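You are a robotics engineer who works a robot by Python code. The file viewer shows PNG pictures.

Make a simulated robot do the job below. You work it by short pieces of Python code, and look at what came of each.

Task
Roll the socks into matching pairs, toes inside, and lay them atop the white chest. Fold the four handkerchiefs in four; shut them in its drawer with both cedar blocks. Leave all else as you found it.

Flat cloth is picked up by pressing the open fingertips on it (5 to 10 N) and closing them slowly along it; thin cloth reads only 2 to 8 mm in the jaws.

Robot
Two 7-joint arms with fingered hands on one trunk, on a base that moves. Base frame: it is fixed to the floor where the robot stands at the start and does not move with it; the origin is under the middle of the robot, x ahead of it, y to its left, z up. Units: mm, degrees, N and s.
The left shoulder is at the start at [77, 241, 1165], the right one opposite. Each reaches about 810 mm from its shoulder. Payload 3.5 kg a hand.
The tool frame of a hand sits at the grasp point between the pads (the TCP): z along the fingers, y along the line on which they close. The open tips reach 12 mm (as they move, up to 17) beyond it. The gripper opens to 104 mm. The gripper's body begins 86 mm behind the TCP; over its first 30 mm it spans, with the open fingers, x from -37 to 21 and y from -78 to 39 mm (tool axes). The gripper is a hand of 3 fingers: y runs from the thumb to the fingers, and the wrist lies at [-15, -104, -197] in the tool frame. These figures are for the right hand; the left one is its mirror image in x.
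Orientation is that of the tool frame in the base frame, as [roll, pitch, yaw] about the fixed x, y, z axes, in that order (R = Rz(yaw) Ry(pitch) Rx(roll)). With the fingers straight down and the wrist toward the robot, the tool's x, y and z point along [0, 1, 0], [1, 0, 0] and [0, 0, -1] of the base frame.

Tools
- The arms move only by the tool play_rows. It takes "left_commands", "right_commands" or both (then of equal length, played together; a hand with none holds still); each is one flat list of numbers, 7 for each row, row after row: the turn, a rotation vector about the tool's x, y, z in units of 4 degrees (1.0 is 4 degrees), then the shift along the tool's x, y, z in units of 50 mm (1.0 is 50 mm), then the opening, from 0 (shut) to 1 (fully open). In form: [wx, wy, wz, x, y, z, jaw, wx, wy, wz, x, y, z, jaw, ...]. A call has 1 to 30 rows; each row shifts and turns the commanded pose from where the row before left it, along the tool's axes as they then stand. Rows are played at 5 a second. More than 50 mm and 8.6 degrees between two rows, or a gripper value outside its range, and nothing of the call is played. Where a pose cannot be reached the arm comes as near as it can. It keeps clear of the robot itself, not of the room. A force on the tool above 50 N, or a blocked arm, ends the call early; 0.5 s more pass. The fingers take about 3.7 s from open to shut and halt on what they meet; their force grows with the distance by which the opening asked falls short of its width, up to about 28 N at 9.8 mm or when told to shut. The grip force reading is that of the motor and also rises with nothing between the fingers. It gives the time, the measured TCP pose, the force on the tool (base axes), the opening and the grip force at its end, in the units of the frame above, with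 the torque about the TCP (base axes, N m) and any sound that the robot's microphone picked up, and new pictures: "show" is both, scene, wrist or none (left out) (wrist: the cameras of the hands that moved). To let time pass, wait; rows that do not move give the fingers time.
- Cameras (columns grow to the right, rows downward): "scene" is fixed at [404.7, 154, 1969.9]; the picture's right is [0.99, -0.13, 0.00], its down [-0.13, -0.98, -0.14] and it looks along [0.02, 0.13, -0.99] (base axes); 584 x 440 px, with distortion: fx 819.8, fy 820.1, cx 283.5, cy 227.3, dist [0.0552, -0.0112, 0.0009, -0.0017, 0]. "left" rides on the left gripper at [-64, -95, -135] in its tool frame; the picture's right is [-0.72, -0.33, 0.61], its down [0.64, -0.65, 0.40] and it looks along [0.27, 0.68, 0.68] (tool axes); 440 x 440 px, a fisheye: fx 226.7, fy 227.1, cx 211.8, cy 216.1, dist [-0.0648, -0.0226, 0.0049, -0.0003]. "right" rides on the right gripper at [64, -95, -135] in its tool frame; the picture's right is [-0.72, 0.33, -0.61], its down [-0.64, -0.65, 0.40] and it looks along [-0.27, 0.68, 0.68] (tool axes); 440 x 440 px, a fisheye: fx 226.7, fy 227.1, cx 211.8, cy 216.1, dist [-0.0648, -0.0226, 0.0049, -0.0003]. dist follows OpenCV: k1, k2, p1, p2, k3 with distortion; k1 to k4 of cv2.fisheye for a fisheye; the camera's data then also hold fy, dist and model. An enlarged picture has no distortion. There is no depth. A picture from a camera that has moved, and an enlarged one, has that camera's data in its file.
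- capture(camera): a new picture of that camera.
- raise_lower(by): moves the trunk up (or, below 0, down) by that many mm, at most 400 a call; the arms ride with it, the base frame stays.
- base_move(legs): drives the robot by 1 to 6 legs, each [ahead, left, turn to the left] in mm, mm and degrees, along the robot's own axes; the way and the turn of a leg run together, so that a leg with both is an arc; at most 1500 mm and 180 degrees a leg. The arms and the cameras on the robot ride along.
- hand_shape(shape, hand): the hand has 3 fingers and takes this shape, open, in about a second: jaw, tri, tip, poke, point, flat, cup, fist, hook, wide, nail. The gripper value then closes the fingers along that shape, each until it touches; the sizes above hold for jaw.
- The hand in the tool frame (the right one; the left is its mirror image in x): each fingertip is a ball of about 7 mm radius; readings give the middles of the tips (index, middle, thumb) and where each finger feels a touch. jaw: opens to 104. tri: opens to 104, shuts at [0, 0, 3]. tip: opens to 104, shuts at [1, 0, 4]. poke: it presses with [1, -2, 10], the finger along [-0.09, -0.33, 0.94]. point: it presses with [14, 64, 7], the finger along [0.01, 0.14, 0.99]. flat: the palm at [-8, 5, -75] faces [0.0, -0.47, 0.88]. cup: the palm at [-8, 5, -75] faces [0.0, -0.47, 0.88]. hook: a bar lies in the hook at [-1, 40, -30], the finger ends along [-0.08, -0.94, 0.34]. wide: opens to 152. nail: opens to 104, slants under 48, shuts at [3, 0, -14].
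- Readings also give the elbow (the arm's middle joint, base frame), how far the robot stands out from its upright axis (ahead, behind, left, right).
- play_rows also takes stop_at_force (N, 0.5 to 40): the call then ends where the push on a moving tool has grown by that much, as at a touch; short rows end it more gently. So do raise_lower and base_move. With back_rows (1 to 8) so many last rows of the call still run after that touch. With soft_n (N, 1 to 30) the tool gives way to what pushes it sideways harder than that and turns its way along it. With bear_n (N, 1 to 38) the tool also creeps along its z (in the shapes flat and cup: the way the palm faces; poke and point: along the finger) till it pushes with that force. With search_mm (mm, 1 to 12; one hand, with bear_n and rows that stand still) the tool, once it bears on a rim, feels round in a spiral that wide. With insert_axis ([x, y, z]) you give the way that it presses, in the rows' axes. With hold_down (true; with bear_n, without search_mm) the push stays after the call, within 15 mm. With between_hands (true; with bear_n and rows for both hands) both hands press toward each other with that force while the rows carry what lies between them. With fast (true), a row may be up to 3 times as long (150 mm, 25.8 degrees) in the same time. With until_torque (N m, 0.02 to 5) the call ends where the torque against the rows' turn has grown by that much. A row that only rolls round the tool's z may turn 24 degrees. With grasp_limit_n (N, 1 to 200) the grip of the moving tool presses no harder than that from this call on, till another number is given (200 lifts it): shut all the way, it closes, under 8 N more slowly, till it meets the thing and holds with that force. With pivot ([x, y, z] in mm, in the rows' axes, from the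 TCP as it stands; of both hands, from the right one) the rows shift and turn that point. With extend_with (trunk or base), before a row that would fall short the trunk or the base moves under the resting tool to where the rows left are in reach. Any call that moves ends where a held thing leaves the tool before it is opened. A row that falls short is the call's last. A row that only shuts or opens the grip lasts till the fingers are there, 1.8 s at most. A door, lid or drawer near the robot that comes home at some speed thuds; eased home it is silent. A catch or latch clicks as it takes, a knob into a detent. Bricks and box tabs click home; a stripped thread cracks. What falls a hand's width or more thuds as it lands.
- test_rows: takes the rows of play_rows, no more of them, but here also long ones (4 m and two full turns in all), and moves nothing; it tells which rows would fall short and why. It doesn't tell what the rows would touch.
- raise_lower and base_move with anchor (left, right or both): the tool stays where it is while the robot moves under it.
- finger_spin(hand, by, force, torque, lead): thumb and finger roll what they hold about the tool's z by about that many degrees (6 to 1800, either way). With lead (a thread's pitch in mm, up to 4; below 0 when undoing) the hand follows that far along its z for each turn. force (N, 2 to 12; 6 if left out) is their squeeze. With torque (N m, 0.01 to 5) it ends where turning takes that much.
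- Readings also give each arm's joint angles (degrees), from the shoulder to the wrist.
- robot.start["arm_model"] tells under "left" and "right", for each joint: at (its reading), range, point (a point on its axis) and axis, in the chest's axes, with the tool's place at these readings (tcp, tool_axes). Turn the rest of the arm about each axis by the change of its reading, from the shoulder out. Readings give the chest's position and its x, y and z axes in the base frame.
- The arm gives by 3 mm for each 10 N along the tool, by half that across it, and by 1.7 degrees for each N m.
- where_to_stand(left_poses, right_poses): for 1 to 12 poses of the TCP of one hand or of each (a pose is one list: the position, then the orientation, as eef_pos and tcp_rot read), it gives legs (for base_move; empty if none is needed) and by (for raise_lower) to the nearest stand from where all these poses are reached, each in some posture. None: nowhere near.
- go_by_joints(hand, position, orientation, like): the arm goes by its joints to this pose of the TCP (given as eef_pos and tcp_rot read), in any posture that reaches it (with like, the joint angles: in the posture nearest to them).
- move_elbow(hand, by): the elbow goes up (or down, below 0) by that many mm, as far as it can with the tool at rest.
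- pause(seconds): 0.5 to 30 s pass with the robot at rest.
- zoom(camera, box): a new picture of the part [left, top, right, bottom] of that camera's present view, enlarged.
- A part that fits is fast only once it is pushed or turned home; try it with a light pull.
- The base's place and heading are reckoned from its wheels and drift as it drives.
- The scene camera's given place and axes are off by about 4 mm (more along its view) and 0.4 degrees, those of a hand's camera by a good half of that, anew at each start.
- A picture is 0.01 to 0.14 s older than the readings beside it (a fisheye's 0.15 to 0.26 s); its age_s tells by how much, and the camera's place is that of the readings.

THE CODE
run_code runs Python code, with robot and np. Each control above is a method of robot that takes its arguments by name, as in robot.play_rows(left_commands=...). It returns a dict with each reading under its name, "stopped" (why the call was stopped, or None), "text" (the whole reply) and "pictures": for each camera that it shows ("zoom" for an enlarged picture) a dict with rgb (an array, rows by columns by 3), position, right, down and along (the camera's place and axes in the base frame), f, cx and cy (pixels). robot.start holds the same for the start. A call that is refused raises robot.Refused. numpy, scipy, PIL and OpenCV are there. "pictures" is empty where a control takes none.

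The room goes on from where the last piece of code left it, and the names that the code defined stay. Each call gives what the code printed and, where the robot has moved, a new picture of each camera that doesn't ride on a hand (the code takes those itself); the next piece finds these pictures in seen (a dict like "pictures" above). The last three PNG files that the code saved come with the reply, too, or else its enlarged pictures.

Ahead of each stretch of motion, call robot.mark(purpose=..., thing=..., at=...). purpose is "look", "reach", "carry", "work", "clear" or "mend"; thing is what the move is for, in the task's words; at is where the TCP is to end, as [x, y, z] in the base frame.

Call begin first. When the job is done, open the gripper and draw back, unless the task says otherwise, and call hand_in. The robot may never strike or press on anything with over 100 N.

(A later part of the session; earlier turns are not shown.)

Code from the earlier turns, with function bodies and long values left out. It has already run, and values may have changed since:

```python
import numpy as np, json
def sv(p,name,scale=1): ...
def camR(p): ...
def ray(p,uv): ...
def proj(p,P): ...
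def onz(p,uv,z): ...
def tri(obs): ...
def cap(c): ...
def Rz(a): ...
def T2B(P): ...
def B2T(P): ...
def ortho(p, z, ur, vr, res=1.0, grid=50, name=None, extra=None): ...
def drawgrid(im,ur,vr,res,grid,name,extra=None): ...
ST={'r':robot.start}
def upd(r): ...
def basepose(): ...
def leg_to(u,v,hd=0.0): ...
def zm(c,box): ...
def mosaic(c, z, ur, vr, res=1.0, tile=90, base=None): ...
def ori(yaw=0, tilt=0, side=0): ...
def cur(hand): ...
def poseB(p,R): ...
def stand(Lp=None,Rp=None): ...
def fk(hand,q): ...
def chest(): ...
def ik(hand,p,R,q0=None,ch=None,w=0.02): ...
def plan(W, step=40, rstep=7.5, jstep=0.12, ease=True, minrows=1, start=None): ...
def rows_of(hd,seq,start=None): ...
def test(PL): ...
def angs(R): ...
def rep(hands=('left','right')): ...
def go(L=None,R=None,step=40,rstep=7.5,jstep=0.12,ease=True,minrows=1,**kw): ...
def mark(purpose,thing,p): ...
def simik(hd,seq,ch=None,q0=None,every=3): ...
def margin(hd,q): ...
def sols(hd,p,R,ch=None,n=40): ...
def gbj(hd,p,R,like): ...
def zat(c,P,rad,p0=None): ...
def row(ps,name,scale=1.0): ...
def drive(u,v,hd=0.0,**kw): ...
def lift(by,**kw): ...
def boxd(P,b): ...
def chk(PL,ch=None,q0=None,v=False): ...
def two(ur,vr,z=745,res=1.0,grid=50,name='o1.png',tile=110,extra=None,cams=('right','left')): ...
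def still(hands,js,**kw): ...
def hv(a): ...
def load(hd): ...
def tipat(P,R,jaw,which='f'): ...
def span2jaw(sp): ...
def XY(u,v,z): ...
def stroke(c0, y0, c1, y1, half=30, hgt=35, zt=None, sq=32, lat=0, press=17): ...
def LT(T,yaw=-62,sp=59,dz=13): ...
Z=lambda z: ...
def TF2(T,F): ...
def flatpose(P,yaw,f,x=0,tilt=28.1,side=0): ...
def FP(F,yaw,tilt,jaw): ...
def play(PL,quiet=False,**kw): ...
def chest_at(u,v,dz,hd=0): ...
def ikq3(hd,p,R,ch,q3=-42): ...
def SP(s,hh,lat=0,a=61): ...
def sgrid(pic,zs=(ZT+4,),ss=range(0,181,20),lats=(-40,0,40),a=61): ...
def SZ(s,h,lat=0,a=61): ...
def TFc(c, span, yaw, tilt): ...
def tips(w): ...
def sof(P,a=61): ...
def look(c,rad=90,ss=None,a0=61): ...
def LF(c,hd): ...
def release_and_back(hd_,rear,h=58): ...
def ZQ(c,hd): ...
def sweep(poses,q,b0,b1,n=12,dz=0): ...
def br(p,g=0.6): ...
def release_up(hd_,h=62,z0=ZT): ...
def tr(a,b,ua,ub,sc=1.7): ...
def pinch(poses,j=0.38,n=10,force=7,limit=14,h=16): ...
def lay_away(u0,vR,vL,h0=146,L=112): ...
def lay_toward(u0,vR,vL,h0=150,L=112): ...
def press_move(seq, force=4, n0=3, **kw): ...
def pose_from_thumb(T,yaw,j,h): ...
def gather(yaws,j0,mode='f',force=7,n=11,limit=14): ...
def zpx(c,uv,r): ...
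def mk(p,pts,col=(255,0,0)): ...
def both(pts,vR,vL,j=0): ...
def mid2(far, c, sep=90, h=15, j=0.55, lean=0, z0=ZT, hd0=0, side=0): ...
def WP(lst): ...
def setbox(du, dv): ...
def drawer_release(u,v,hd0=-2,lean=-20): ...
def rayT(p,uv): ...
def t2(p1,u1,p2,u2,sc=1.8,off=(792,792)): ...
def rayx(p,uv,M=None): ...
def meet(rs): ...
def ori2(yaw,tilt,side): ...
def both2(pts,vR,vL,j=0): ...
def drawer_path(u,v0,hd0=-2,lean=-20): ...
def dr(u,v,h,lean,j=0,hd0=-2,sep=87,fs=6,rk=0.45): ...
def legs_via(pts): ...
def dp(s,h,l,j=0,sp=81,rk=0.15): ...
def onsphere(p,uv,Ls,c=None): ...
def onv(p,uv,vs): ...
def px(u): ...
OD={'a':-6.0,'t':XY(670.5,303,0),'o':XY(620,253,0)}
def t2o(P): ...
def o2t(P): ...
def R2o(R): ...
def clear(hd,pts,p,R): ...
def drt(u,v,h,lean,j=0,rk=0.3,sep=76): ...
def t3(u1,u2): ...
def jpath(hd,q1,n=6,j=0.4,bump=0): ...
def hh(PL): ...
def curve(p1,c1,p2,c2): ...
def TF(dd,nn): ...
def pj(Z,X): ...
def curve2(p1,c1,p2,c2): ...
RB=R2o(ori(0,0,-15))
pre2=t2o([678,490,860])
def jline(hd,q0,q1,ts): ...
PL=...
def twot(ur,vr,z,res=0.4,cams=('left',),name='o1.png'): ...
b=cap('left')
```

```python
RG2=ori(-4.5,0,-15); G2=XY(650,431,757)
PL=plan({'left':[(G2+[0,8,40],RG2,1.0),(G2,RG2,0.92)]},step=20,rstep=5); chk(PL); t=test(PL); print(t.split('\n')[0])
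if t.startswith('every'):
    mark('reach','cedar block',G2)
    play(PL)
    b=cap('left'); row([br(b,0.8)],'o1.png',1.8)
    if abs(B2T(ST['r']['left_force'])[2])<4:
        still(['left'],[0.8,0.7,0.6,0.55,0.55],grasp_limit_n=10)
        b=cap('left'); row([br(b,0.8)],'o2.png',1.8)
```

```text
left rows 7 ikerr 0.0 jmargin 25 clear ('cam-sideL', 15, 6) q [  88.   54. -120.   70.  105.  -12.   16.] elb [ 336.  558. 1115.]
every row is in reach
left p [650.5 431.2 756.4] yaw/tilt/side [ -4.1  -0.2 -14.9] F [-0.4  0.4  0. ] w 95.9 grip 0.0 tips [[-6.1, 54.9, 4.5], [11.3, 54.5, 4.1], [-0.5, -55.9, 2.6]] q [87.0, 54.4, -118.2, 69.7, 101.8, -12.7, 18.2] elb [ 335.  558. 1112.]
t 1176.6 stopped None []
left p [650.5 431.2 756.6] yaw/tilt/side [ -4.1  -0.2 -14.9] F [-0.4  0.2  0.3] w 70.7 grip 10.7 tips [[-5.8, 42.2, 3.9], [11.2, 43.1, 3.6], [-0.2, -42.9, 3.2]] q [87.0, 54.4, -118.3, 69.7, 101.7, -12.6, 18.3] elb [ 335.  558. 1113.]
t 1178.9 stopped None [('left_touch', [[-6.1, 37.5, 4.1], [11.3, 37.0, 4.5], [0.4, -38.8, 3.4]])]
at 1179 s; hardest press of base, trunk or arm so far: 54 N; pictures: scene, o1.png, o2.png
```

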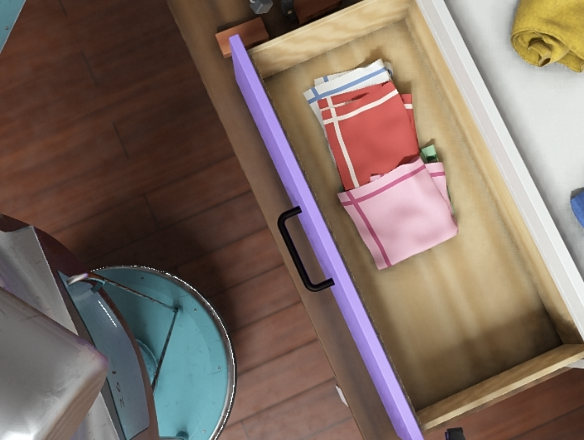

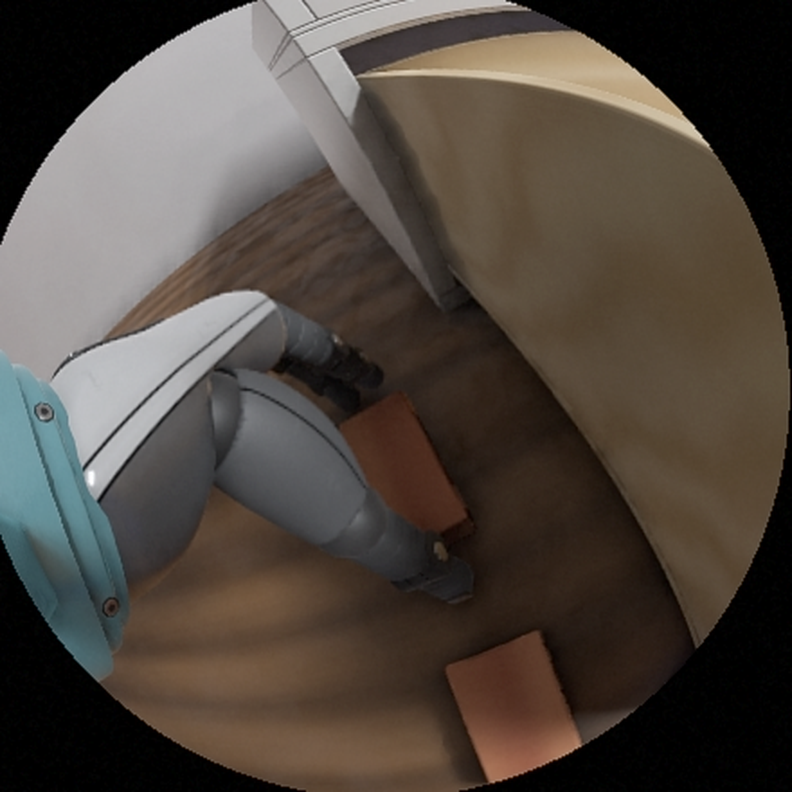

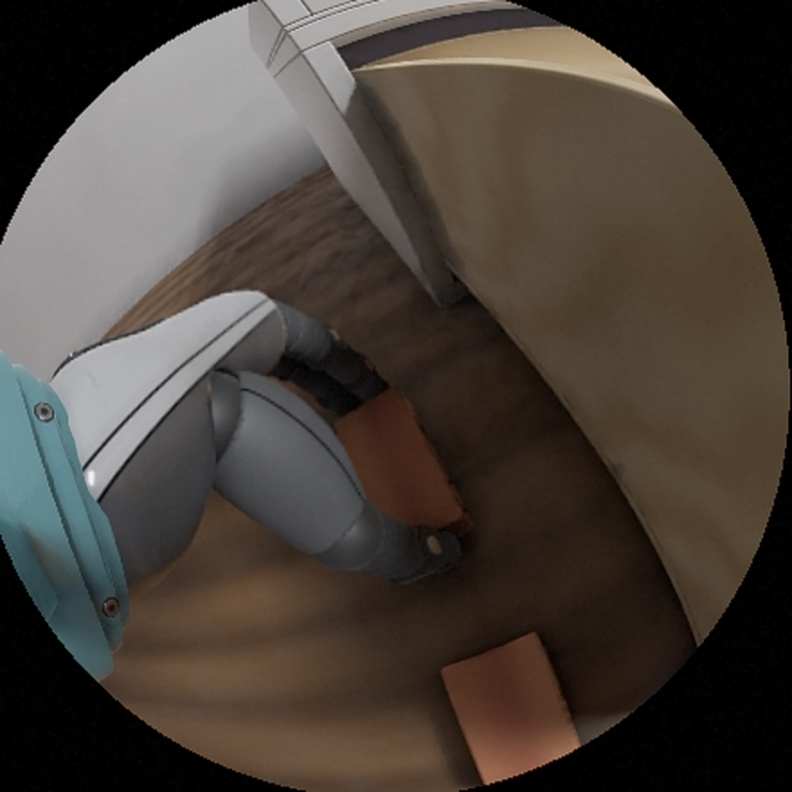

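```python
RD1=R2o(ori(0,0,-15))
def carry_plan(G,RG,vt,ut=697):
    g=o2t(G)
    return {'left':[(G+[0,4,50],RG,0.55),(t2o([g[0]+0.15*(685-g[0]),g[1]+4,900]),RG,0.55),(t2o([g[0]+0.5*(685-g[0]),420,950]),RD1,0.55),(t2o([685,250,945]),RD1,0.55),(t2o([688,vt+70,895]),RD1,0.55),(t2o([ut-2,vt+6,830]),RD1,0.55),(t2o([ut,vt,792]),RD1,0.55)]}
PL=plan(carry_plan(G2,RG2,-42),step=36,rstep=6); chk(PL); t=test(PL); print(t.split('\n')[0]); print(min(hh(PL)))
chk({'left':PL['left'][-4:]},q0={'left':np.array([83,-9,-109,52,48,-45,92.])},v=True)
```

```text
left rows 25 ikerr 0.0 jmargin 6 clear ('fore2-front', 22, 24) q [  85.  -17. -114.   41.   57.  -42.   89.] elb [ 374.  209. 1086.]
every row is in reach
74
left 0 [596. -75. 853.] [  91.   -7. -105.   59.   53.  -52.   91.] [ 402.  252. 1117.] ('hand-chest', 66) 0.0
left 1 [596. -87. 832.] [  88.  -11. -106.   53.   52.  -49.   89.] [ 392.  235. 1103.] ('fore2-front', 56) 0.0
left 2 [597. -92. 812.] [  85.  -14. -107.   47.   52.  -47.   88.] [ 383.  223. 1090.] ('fore2-front', 38) 0.0
left 3 [598. -93. 792.] [  82.  -16. -108.   41.   52.  -44.   86.] [ 373.  213. 1077.] ('fore2-front', 22) 0.0
left rows 4 ikerr 0.0 jmargin 7 clear ('fore2-front', 22, 3) q [  82.  -16. -108.   41.   52.  -44.   86.] elb [ 373.  213. 1077.]
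at 1179 s; hardest press of base, trunk or arm so far: 54 N; pictures: scene
```

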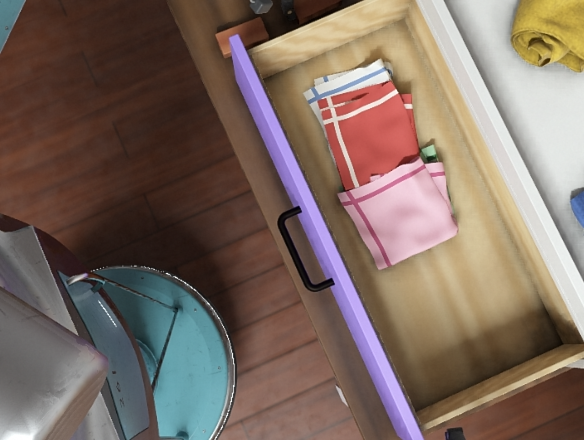

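```python
P1=t2o([697,-42,781])
mark('carry','cedar block',P1)
play(PL)
if not ST['bad']:
    PL=plan({'left':[(t2o([697,-42,778]),RD1,0.55)]},step=3,ease=False); play(PL,stop_at_force=3.5)
    b=cap('left'); row([br(b,0.8)],'o1.png',1.8)
```

```text
left p [597.2 -93.5 792. ] yaw/tilt/side [ -7.    0.3 -15.2] F [-0.1  0.3  0.1] w 70.7 grip 10.4 tips [[-5.8, 42.2, 3.9], [11.2, 43.1, 3.6], [-0.2, -42.9, 3.2]] q [77.8, -14.3, -96.1, 43.0, 41.5, -48.1, 82.7] elb [ 371.  219. 1058.]
t 1184.3 stopped None [('left_touch', [[-6.2, 37.2, 4.5], [11.8, 37.2, 3.8], [-0.1, -37.3, 2.5]])]
left p [597.7 -93.8 780. ] yaw/tilt/side [ -6.8  -0.2 -15. ] F [-0.4  0.4  1.4] w 70.7 grip 10.0 tips [[-5.8, 42.2, 3.9], [11.2, 43.1, 3.6], [-0.2, -42.9, 3.2]] q [76.5, -16.1, -96.0, 38.6, 42.1, -46.1, 80.6] elb [ 364.  212. 1053.]
t 1186.2 stopped stopped in row 5 (left hand): the force on the tool changed by as much as was asked; the commanded pose now lies on the row's line, as far along as the tool got [('left_touch', [[-5.8, 36.4, 4.6], [11.0, 37.4, 4.1], [-0.4, -37.8, 3.5]])]
at 1186 s; hardest press of base, trunk or arm so far: 54 N; pictures: scene, o1.png
```

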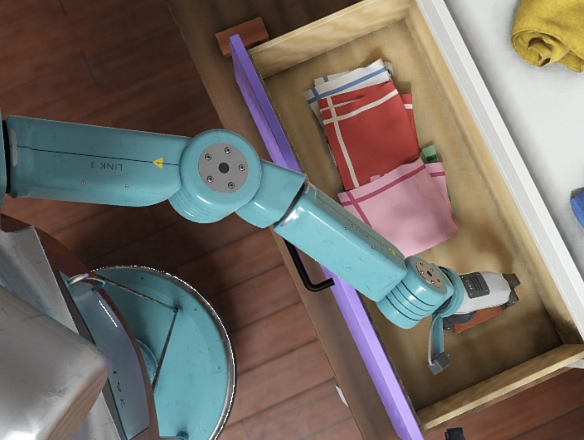

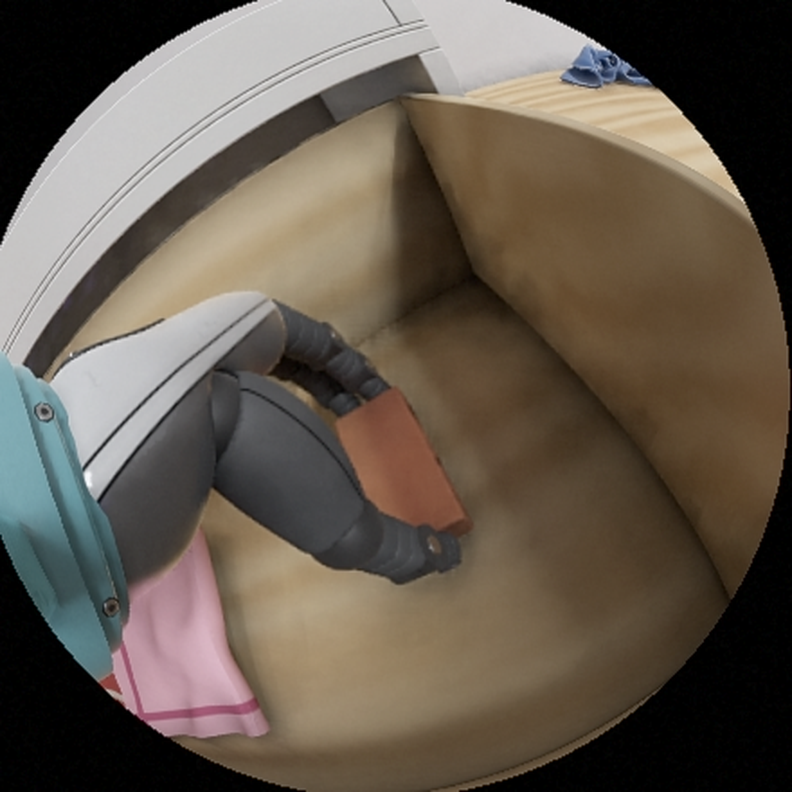

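```python
mark('clear','cedar block',t2o([690,-35,850]))
still(['left'],[0.75,0.82,0.86,0.86])
RG1=ori(-7,0,-15); G1=XY(524.5,440.5,757); print(o2t(G1))
W={'left':[(t2o([695,-38,825]),RD1,0.88),(t2o([680,10,915]),RD1,0.9),(t2o([660,220,955]),RD1,0.95),(t2o([610,440,955]),RG1,1.0),(G1+[8,28,125],RG1,1.0),(G1+[0,16,70],RG1,1.0)]}
PL=plan(W,step=38,rstep=6); chk(PL); t=test(PL); print(t.split('\n')[0]); print(min(hh(PL)))
if t.startswith('every'):
    mark('reach','cedar block',G1)
    play(PL)
    twot((450,600),(370,500),762,res=0.3)
    b=cap('left'); row([br(b,0.8)],'o2.png',1.8)
```

```text
left p [597.7 -93.9 779.8] yaw/tilt/side [ -6.9  -0.1 -15. ] F [-0.2  0.6  0.4] w 88.5 grip 0.1 tips [[-6.3, 51.3, 3.6], [11.5, 51.7, 3.8], [0.6, -52.9, 3.5]] q [76.5, -16.1, -96.1, 38.6, 42.0, -46.1, 80.7] elb [ 364.  212. 1053.]
t 1188.1 stopped None []
[559.39 479.11 757.  ]
left rows 23 ikerr 0.0 jmargin 10 clear ('fore2-front', 29, 0) q [ 79.  85. -98. 108.  69. -25.  38.] elb [ 205.  643. 1142.]
every row is in reach
73
left p [525.7 457.  828.5] yaw/tilt/side [ -7.2   0.2 -14.8] F [-0.3  0.5  0.4] w 99.8 grip 0.1 tips [[-6.1, 57.9, 2.5], [10.9, 59.8, 3.6], [-0.3, -60.1, 2.6]] q [67.9, 85.2, -86.2, 107.8, 69.3, -25.7, 36.6] elb [ 203.  643. 1138.]
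t 1193.2 stopped None []
at 1193 s; hardest press of base, trunk or arm so far: 54 N; pictures: scene, o1.png, o2.png
```

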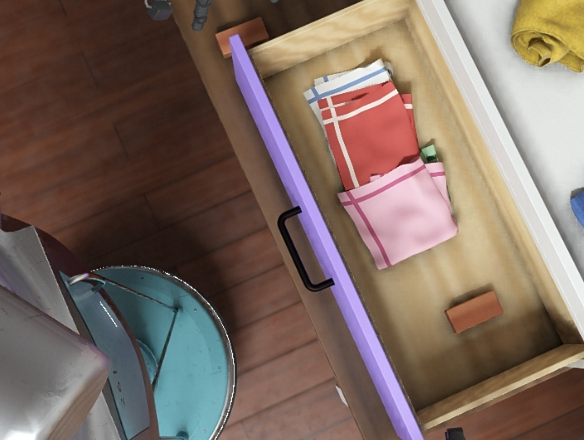

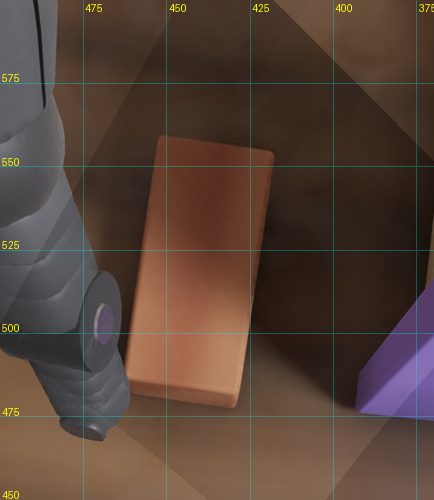

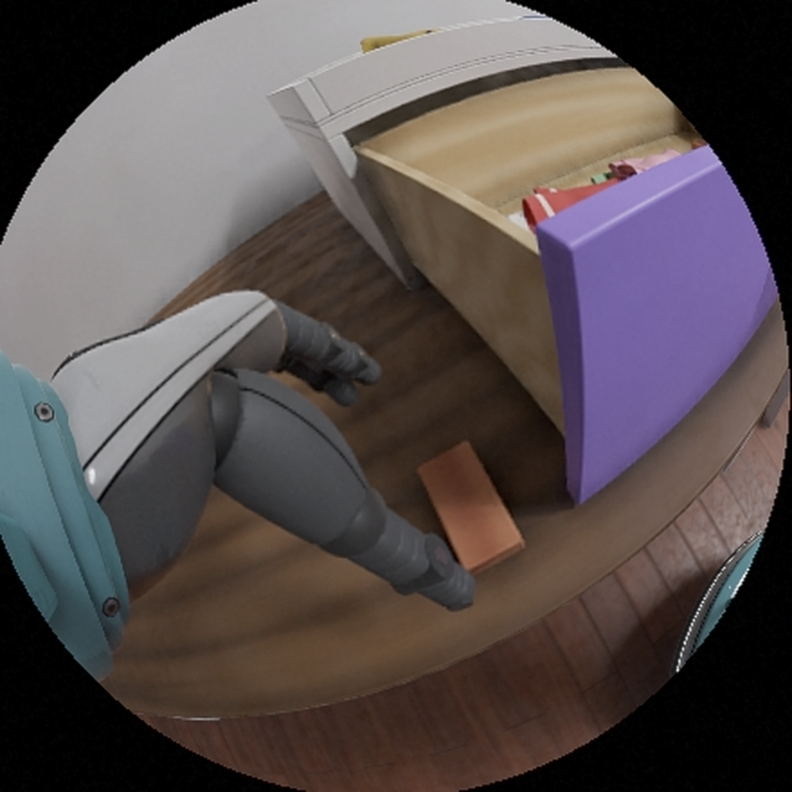

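```python
RG1=ori(-8,0,-15); G1=XY(521,440,756.5)
PL=plan({'left':[(G1+[1,7,32],RG1,1.0),(G1,RG1,0.92)]},step=20,rstep=5); chk(PL); t=test(PL); print(t.split('\n')[0])
if t.startswith('every'):
    mark('reach','cedar block',G1)
    play(PL)
    if abs(B2T(ST['r']['left_force'])[2])<4:
        still(['left'],[0.8,0.7,0.6,0.55,0.55],grasp_limit_n=10)
        b=cap('left'); row([br(b,0.8)],'o2.png',1.8)
        W={'left':[(G1+[2,8,50],RG1,0.55),(t2o([585,492,895]),RG1,0.55),(t2o([635,425,953]),RD1,0.55),(t2o([680,255,945]),RD1,0.55),(t2o([688,75,893]),RD1,0.55),(t2o([695,18,830]),RD1,0.55),(t2o([697,12,790]),RD1,0.55)]}
        PL=plan(W,step=36,rstep=6); chk(PL); print(test(PL).split('\n')[0])
```

```text
left rows 5 ikerr 0.0 jmargin 37 clear ('hand-front', 23, 4) q [ 59.  77. -88. 101.  54. -18.  49.] elb [ 227.  630. 1105.]
every row is in reach
left p [521.2 440.2 756.2] yaw/tilt/side [ -7.9   0.1 -15. ] F [-0.4  0.7  0.3] w 96.2 grip 0.1 tips [[-6.0, 53.4, 3.3], [11.0, 56.3, 3.5], [-0.2, -53.8, 2.4]] q [63.4, 77.3, -92.7, 101.0, 52.1, -16.9, 51.0] elb [ 230.  629. 1109.]
t 1194.6 stopped None []
left p [521.2 440.3 756.6] yaw/tilt/side [ -7.9   0.1 -15. ] F [-0.1  0.8  0.5] w 74.5 grip 9.5 tips [[-5.7, 42.8, 5.4], [11.1, 43.4, 3.8], [-0.5, -42.1, 2.7]] q [63.4, 77.4, -92.6, 101.1, 52.1, -17.0, 51.0] elb [ 229.  629. 1109.]
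t 1196.7 stopped None [('left_touch', [[-5.9, 37.3, 5.4], [10.8, 38.7, 4.0], [0.4, -37.9, 2.7]])]
left rows 24 ikerr 0.0 jmargin 21 clear ('fore2-front', 18, 23) q [ 76.  -2. -91.  59.  36. -52.  83.] elb [ 390.  282. 1045.]
every row is in reach
at 1197 s; hardest press of base, trunk or arm so far: 54 N; pictures: scene, o2.png
```

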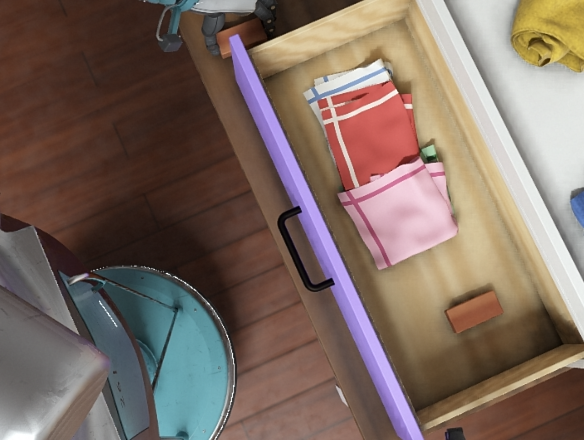

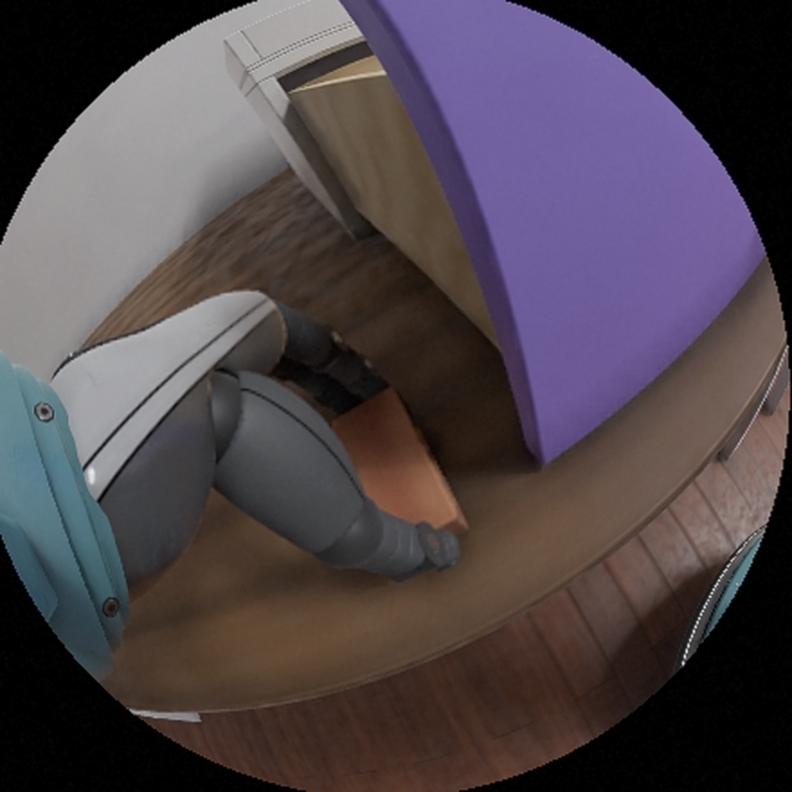

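```python
mark('carry','cedar block',t2o([697,12,780]))
play(PL)
if not ST['bad']:
    PL=plan({'left':[(t2o([697,12,778]),RD1,0.55)]},step=3,ease=False); play(PL,stop_at_force=3.5)
    b=cap('left'); row([br(b,0.8)],'o1.png',1.8)
```

```text
left p [603.1 -40.6 789.1] yaw/tilt/side [ -7.2  -0.1 -15.1] F [-0.2  0.6  0.4] w 70.7 grip 10.1 tips [[-6.3, 43.0, 4.3], [11.1, 43.4, 3.8], [-0.5, -42.1, 2.7]] q [76.2, -1.8, -92.2, 58.6, 36.7, -51.7, 83.3] elb [ 390.  281. 1047.]
t 1202.0 stopped None [('left_touch', [[-5.0, 38.0, 3.8], [10.3, 39.3, 4.1], [0.1, -37.4, 2.4]])]
left p [604.1 -40.4 779.6] yaw/tilt/side [ -7.2  -0.  -15. ] F [-0.7  0.9  1.9] w 70.3 grip 10.1 tips [[-6.3, 43.0, 4.3], [10.6, 43.1, 4.6], [-0.5, -42.1, 2.7]] q [75.1, -2.5, -92.3, 56.6, 36.0, -50.3, 82.9] elb [ 387.  278. 1042.]
t 1203.2 stopped None [('left_touch', [[-5.9, 37.9, 4.0], [10.9, 38.2, 3.3], [-0.2, -37.0, 2.2]])]
at 1203 s; hardest press of base, trunk or arm so far: 54 N; pictures: scene, o1.png
```

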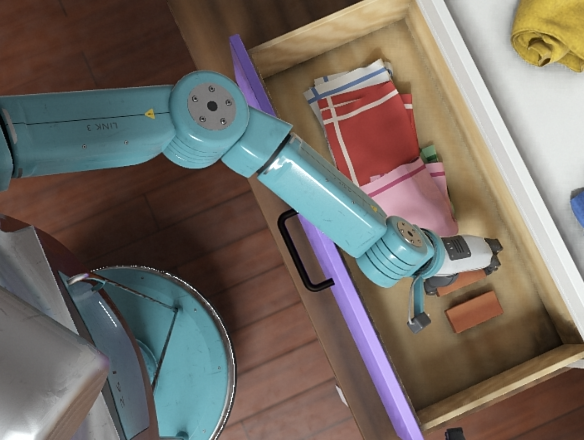

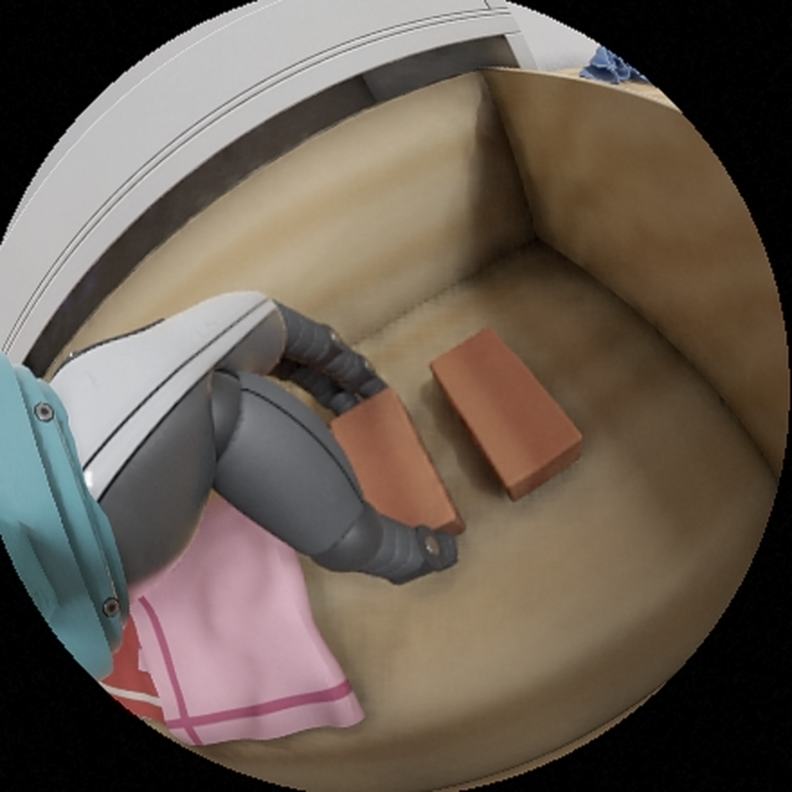

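```python
PE=t2o([590,450,1000]); RE=R2o(ori(-12,5,-35))
mark('clear','cedar block',PE)
still(['left'],[0.75,0.82,0.86,0.86])
W={'left':[(t2o([695,15,825]),RD1,0.88),(t2o([678,50,920]),RD1,0.88),(t2o([640,230,985]),R2o(ori(-6,2,-22)),0.88),(PE,RE,0.88)]}
PL=plan(W,step=38,rstep=6); chk(PL); t=test(PL); print(t.split('\n')[0])
if t.startswith('every'):
    play(PL)
    b=cap('left'); a=cap('right'); row([br(a,0.8),br(b,0.8)],'o2.png',1.8)
    two((480,810),(-150,450),z=782,res=0.45,name='o1.png',cams=('scene',))
```

```text
left p [604.3 -40.1 778.7] yaw/tilt/side [ -7.2  -0.  -15. ] F [0.1 0.6 2.2] w 90.3 grip 0.0 tips [[-6.3, 52.3, 4.2], [10.9, 55.8, 3.7], [-0.5, -52.9, 3.5]] q [75.1, -2.6, -92.3, 56.5, 35.9, -50.2, 82.9] elb [ 387.  278. 1042.]
t 1205.3 stopped None [('left_touch', [None, [16.5, 58.5, 11.0], None])]
left rows 18 ikerr 0.0 jmargin 22 clear ('fore2-front', 27, 0) q [ 78.  85. -71. 101. 121. -44.   3.] elb [ 208.  642. 1155.]
every row is in reach
left p [ 549.6  407.9 1000.9] yaw/tilt/side [-18.8   5.3 -35. ] F [-0.5  0.7 -0.4] w 89.9 grip 0.0 tips [[-5.6, 53.4, 4.2], [10.6, 51.7, 4.1], [0.0, -53.9, 3.5]] q [75.3, 85.7, -68.3, 102.2, 120.4, -44.0, 3.6] elb [ 205.  643. 1154.]
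t 1209.4 stopped None []
at 1209 s; hardest press of base, trunk or arm so far: 54 N; pictures: scene, o2.png, o1.png
```

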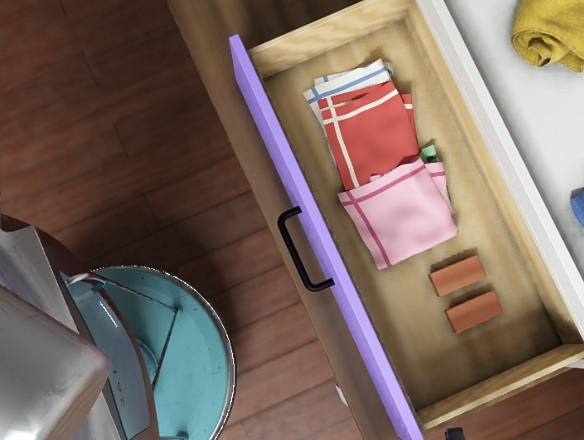

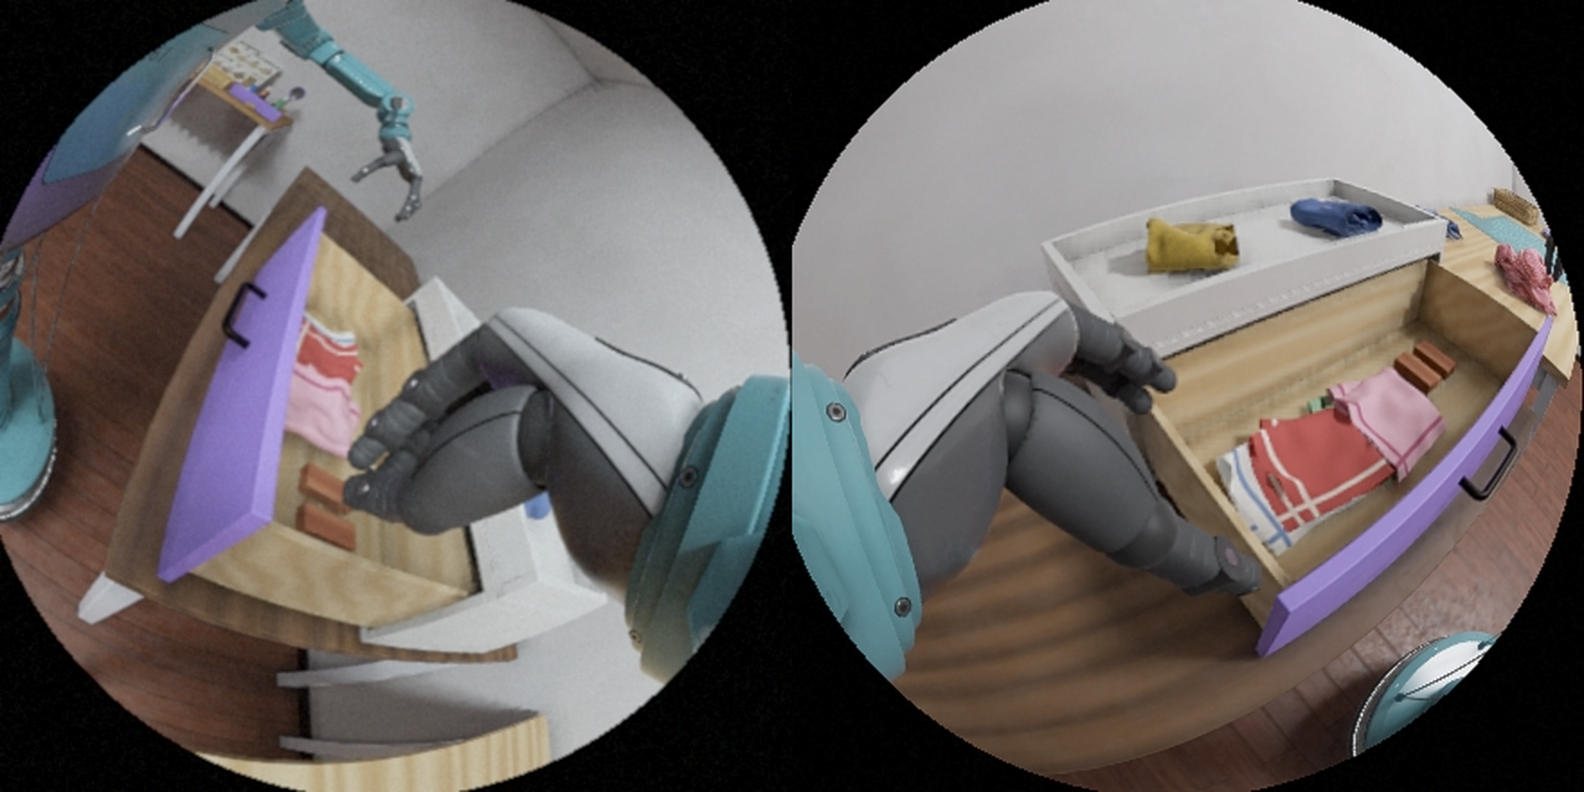

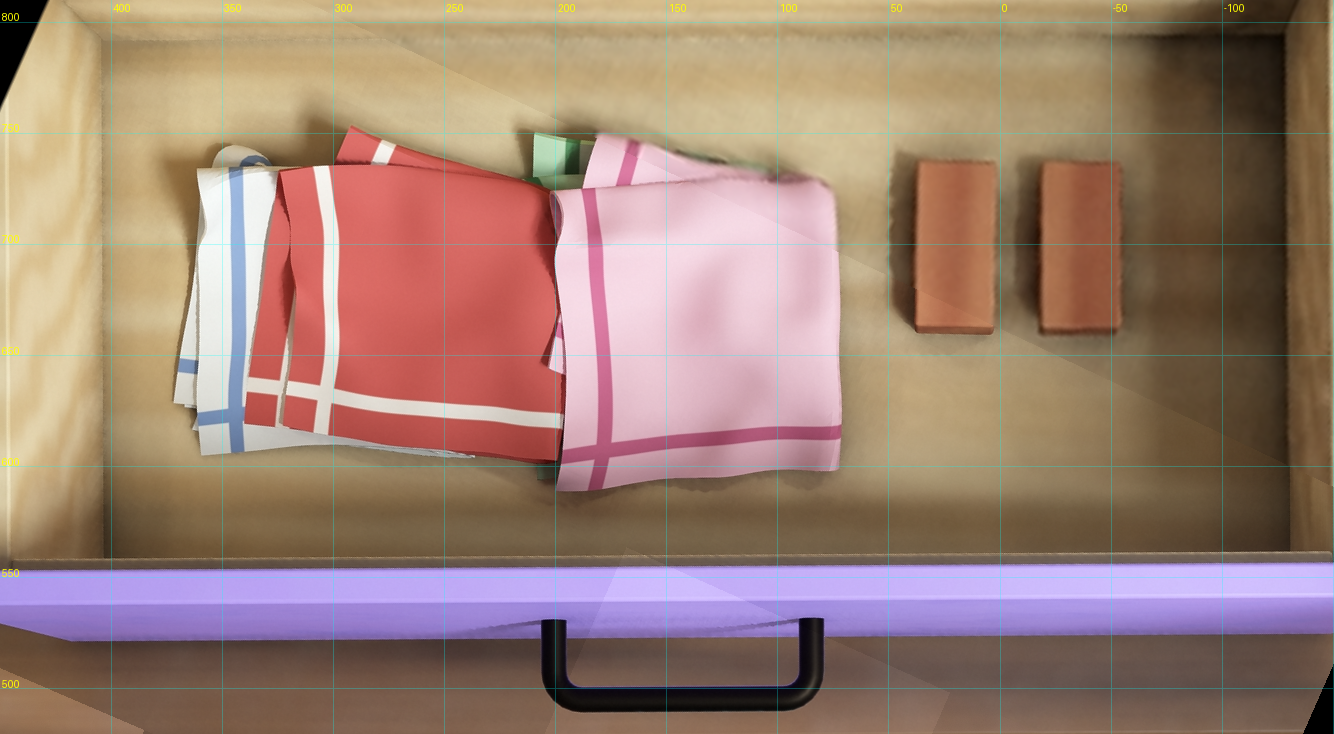

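```python
zb=zm('left',[285,195,355,275]); zs=zm('scene',[330,130,470,270])
row([br(zb,0.9),br(zs,1.2)],'o1.png',1.8)
za=zm('right',[150,180,215,260]); zc=zm('left',[225,215,330,315]); row([br(za,0.9),br(zc,0.9)],'o2.png',1.8)
```

```text
at 1209 s; hardest press of base, trunk or arm so far: 54 N; pictures: o1.png, o2.png
```

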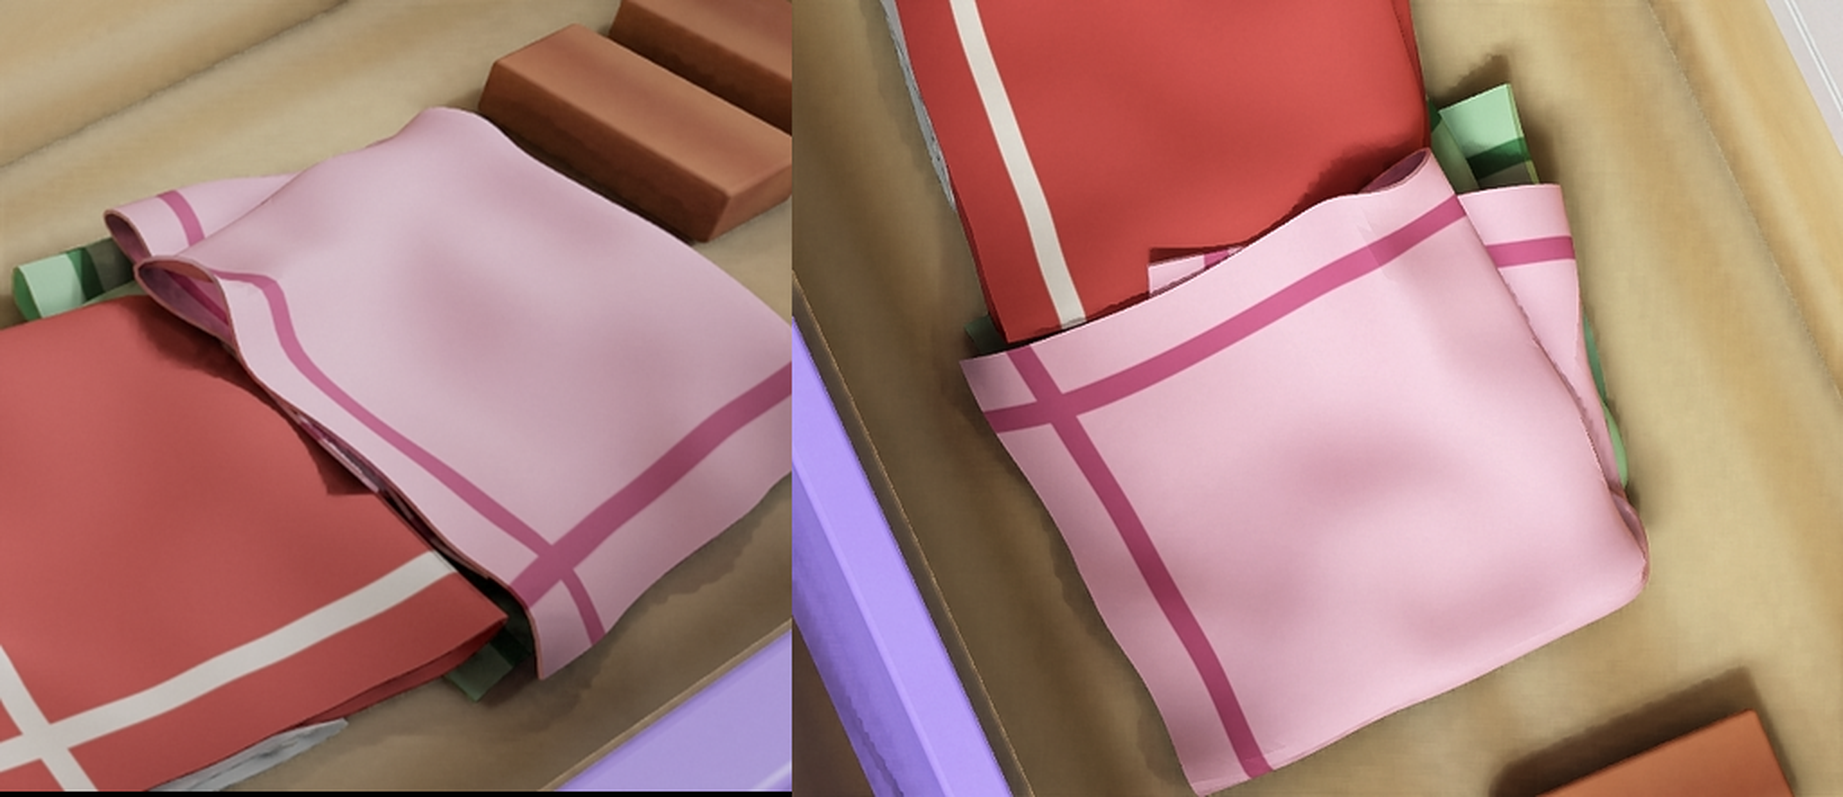

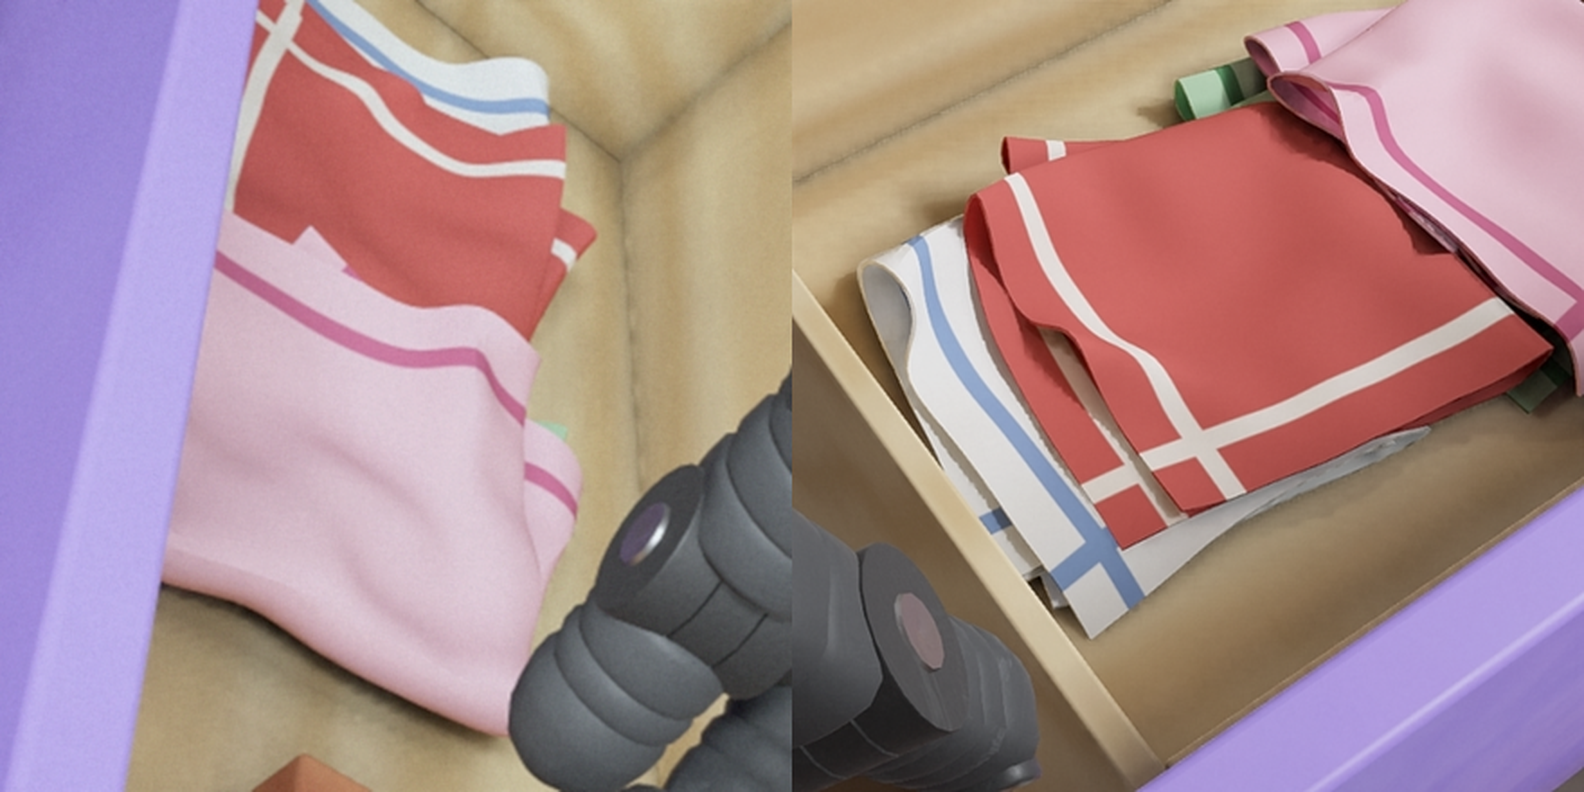

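```python
z1=zm('left',[185,105,260,165]); z2=zm('left',[268,90,338,150]); row([br(z1,0.9),br(z2,0.7)],'o1.png',1.8)
z3=zm('scene',[490,0,584,94]); z4=zm('scene',[520,165,584,245]); row([z3,z4],'o2.png',1.6)
```

```text
at 1209 s; hardest press of base, trunk or arm so far: 54 N; pictures: o1.png, o2.png
```

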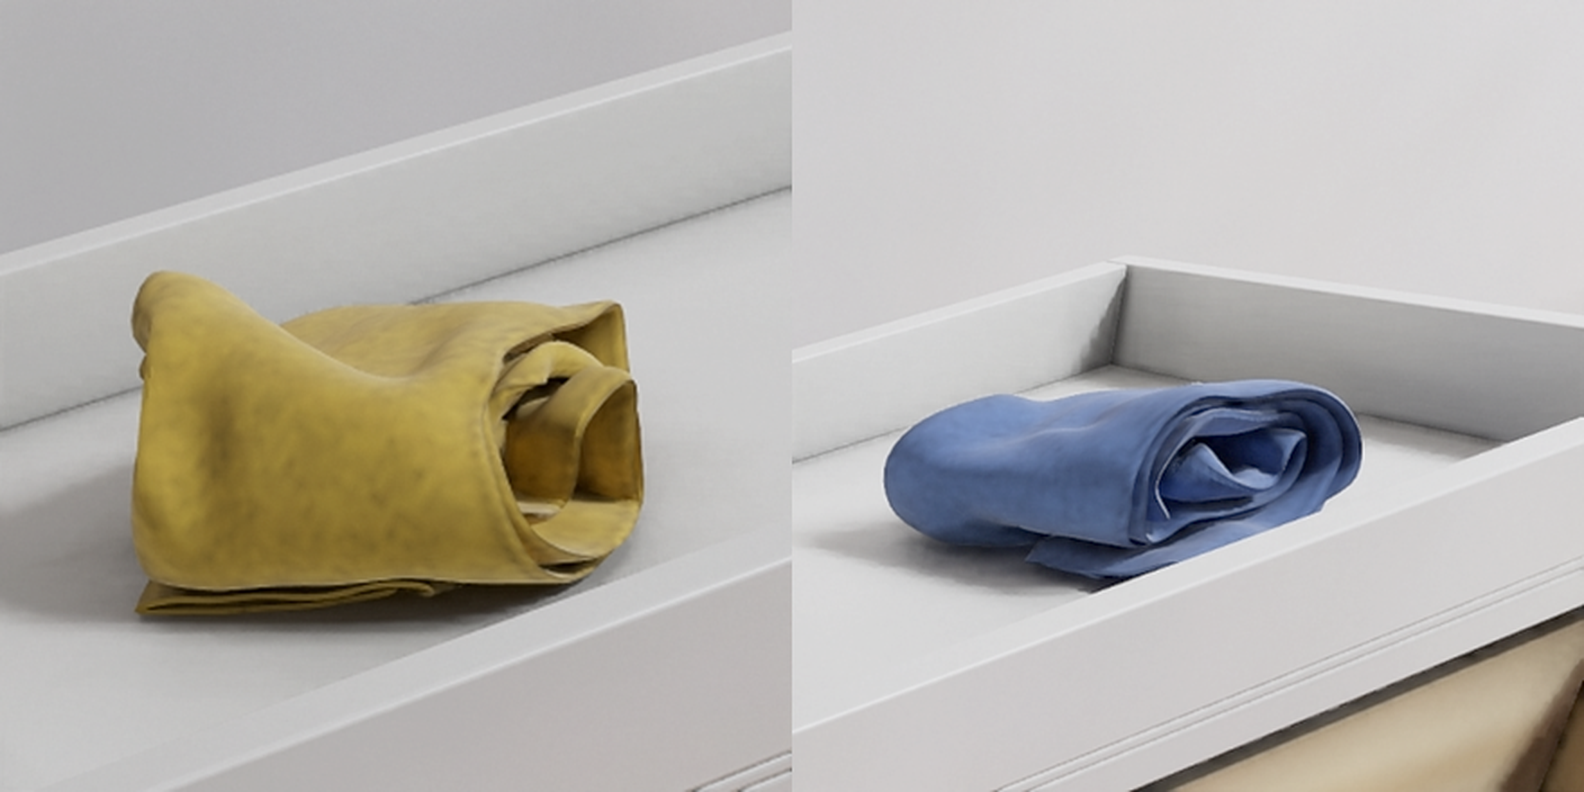

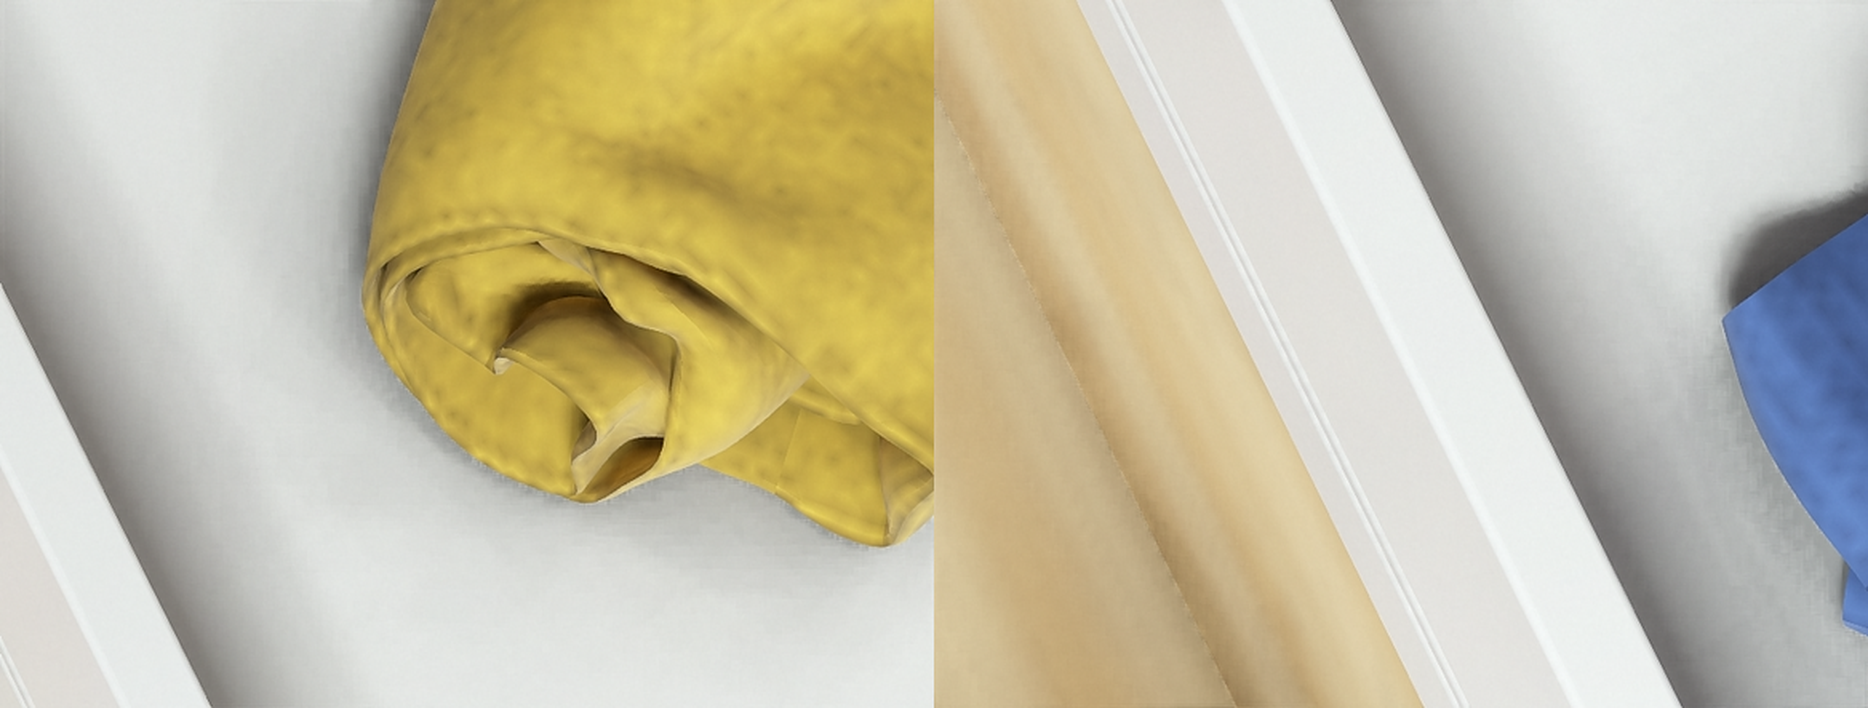

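```python
def trs(zh,uh,zs_,us):
    o1,d1=rayx(zh,np.array(uh)/1.8); o1t=o2t(o1); d1t=d1@Rz(np.radians(OD['a']))
    o2,d2=rayx(zs_,np.array(us)/1.8); return meet([(o1t,d1t),(o2,d2)])
for nm,uh,us in (('outer corner',(541,679),(960,360)),('cross',(553,567),(1055,407)),('inner corner',(378,490),(1148,263)),('top loop',(137,270),(1428,152)),('bottom loop',(105,215),(1560,187)),('green loop',(14,275),(1508,86))):
    print(nm,trs(zb,uh,zs,np.array(us)-[792,0]))
```

```text
outer corner (array([588., 200., 782.]), [2.3, 2.3])
cross (array([604., 178., 789.]), [2.4, 2.4])
inner corner (array([637., 200., 799.]), [4.4, 4.4])
top loop (array([716., 197., 806.]), [2.3, 2.3])
bottom loop (array([746., 177., 793.]), [2.5, 2.5])
green loop (array([747., 208., 784.]), [2.4, 2.4])
at 1209 s; hardest press of base, trunk or arm so far: 54 N; pictures: none, as the robot has not moved
```

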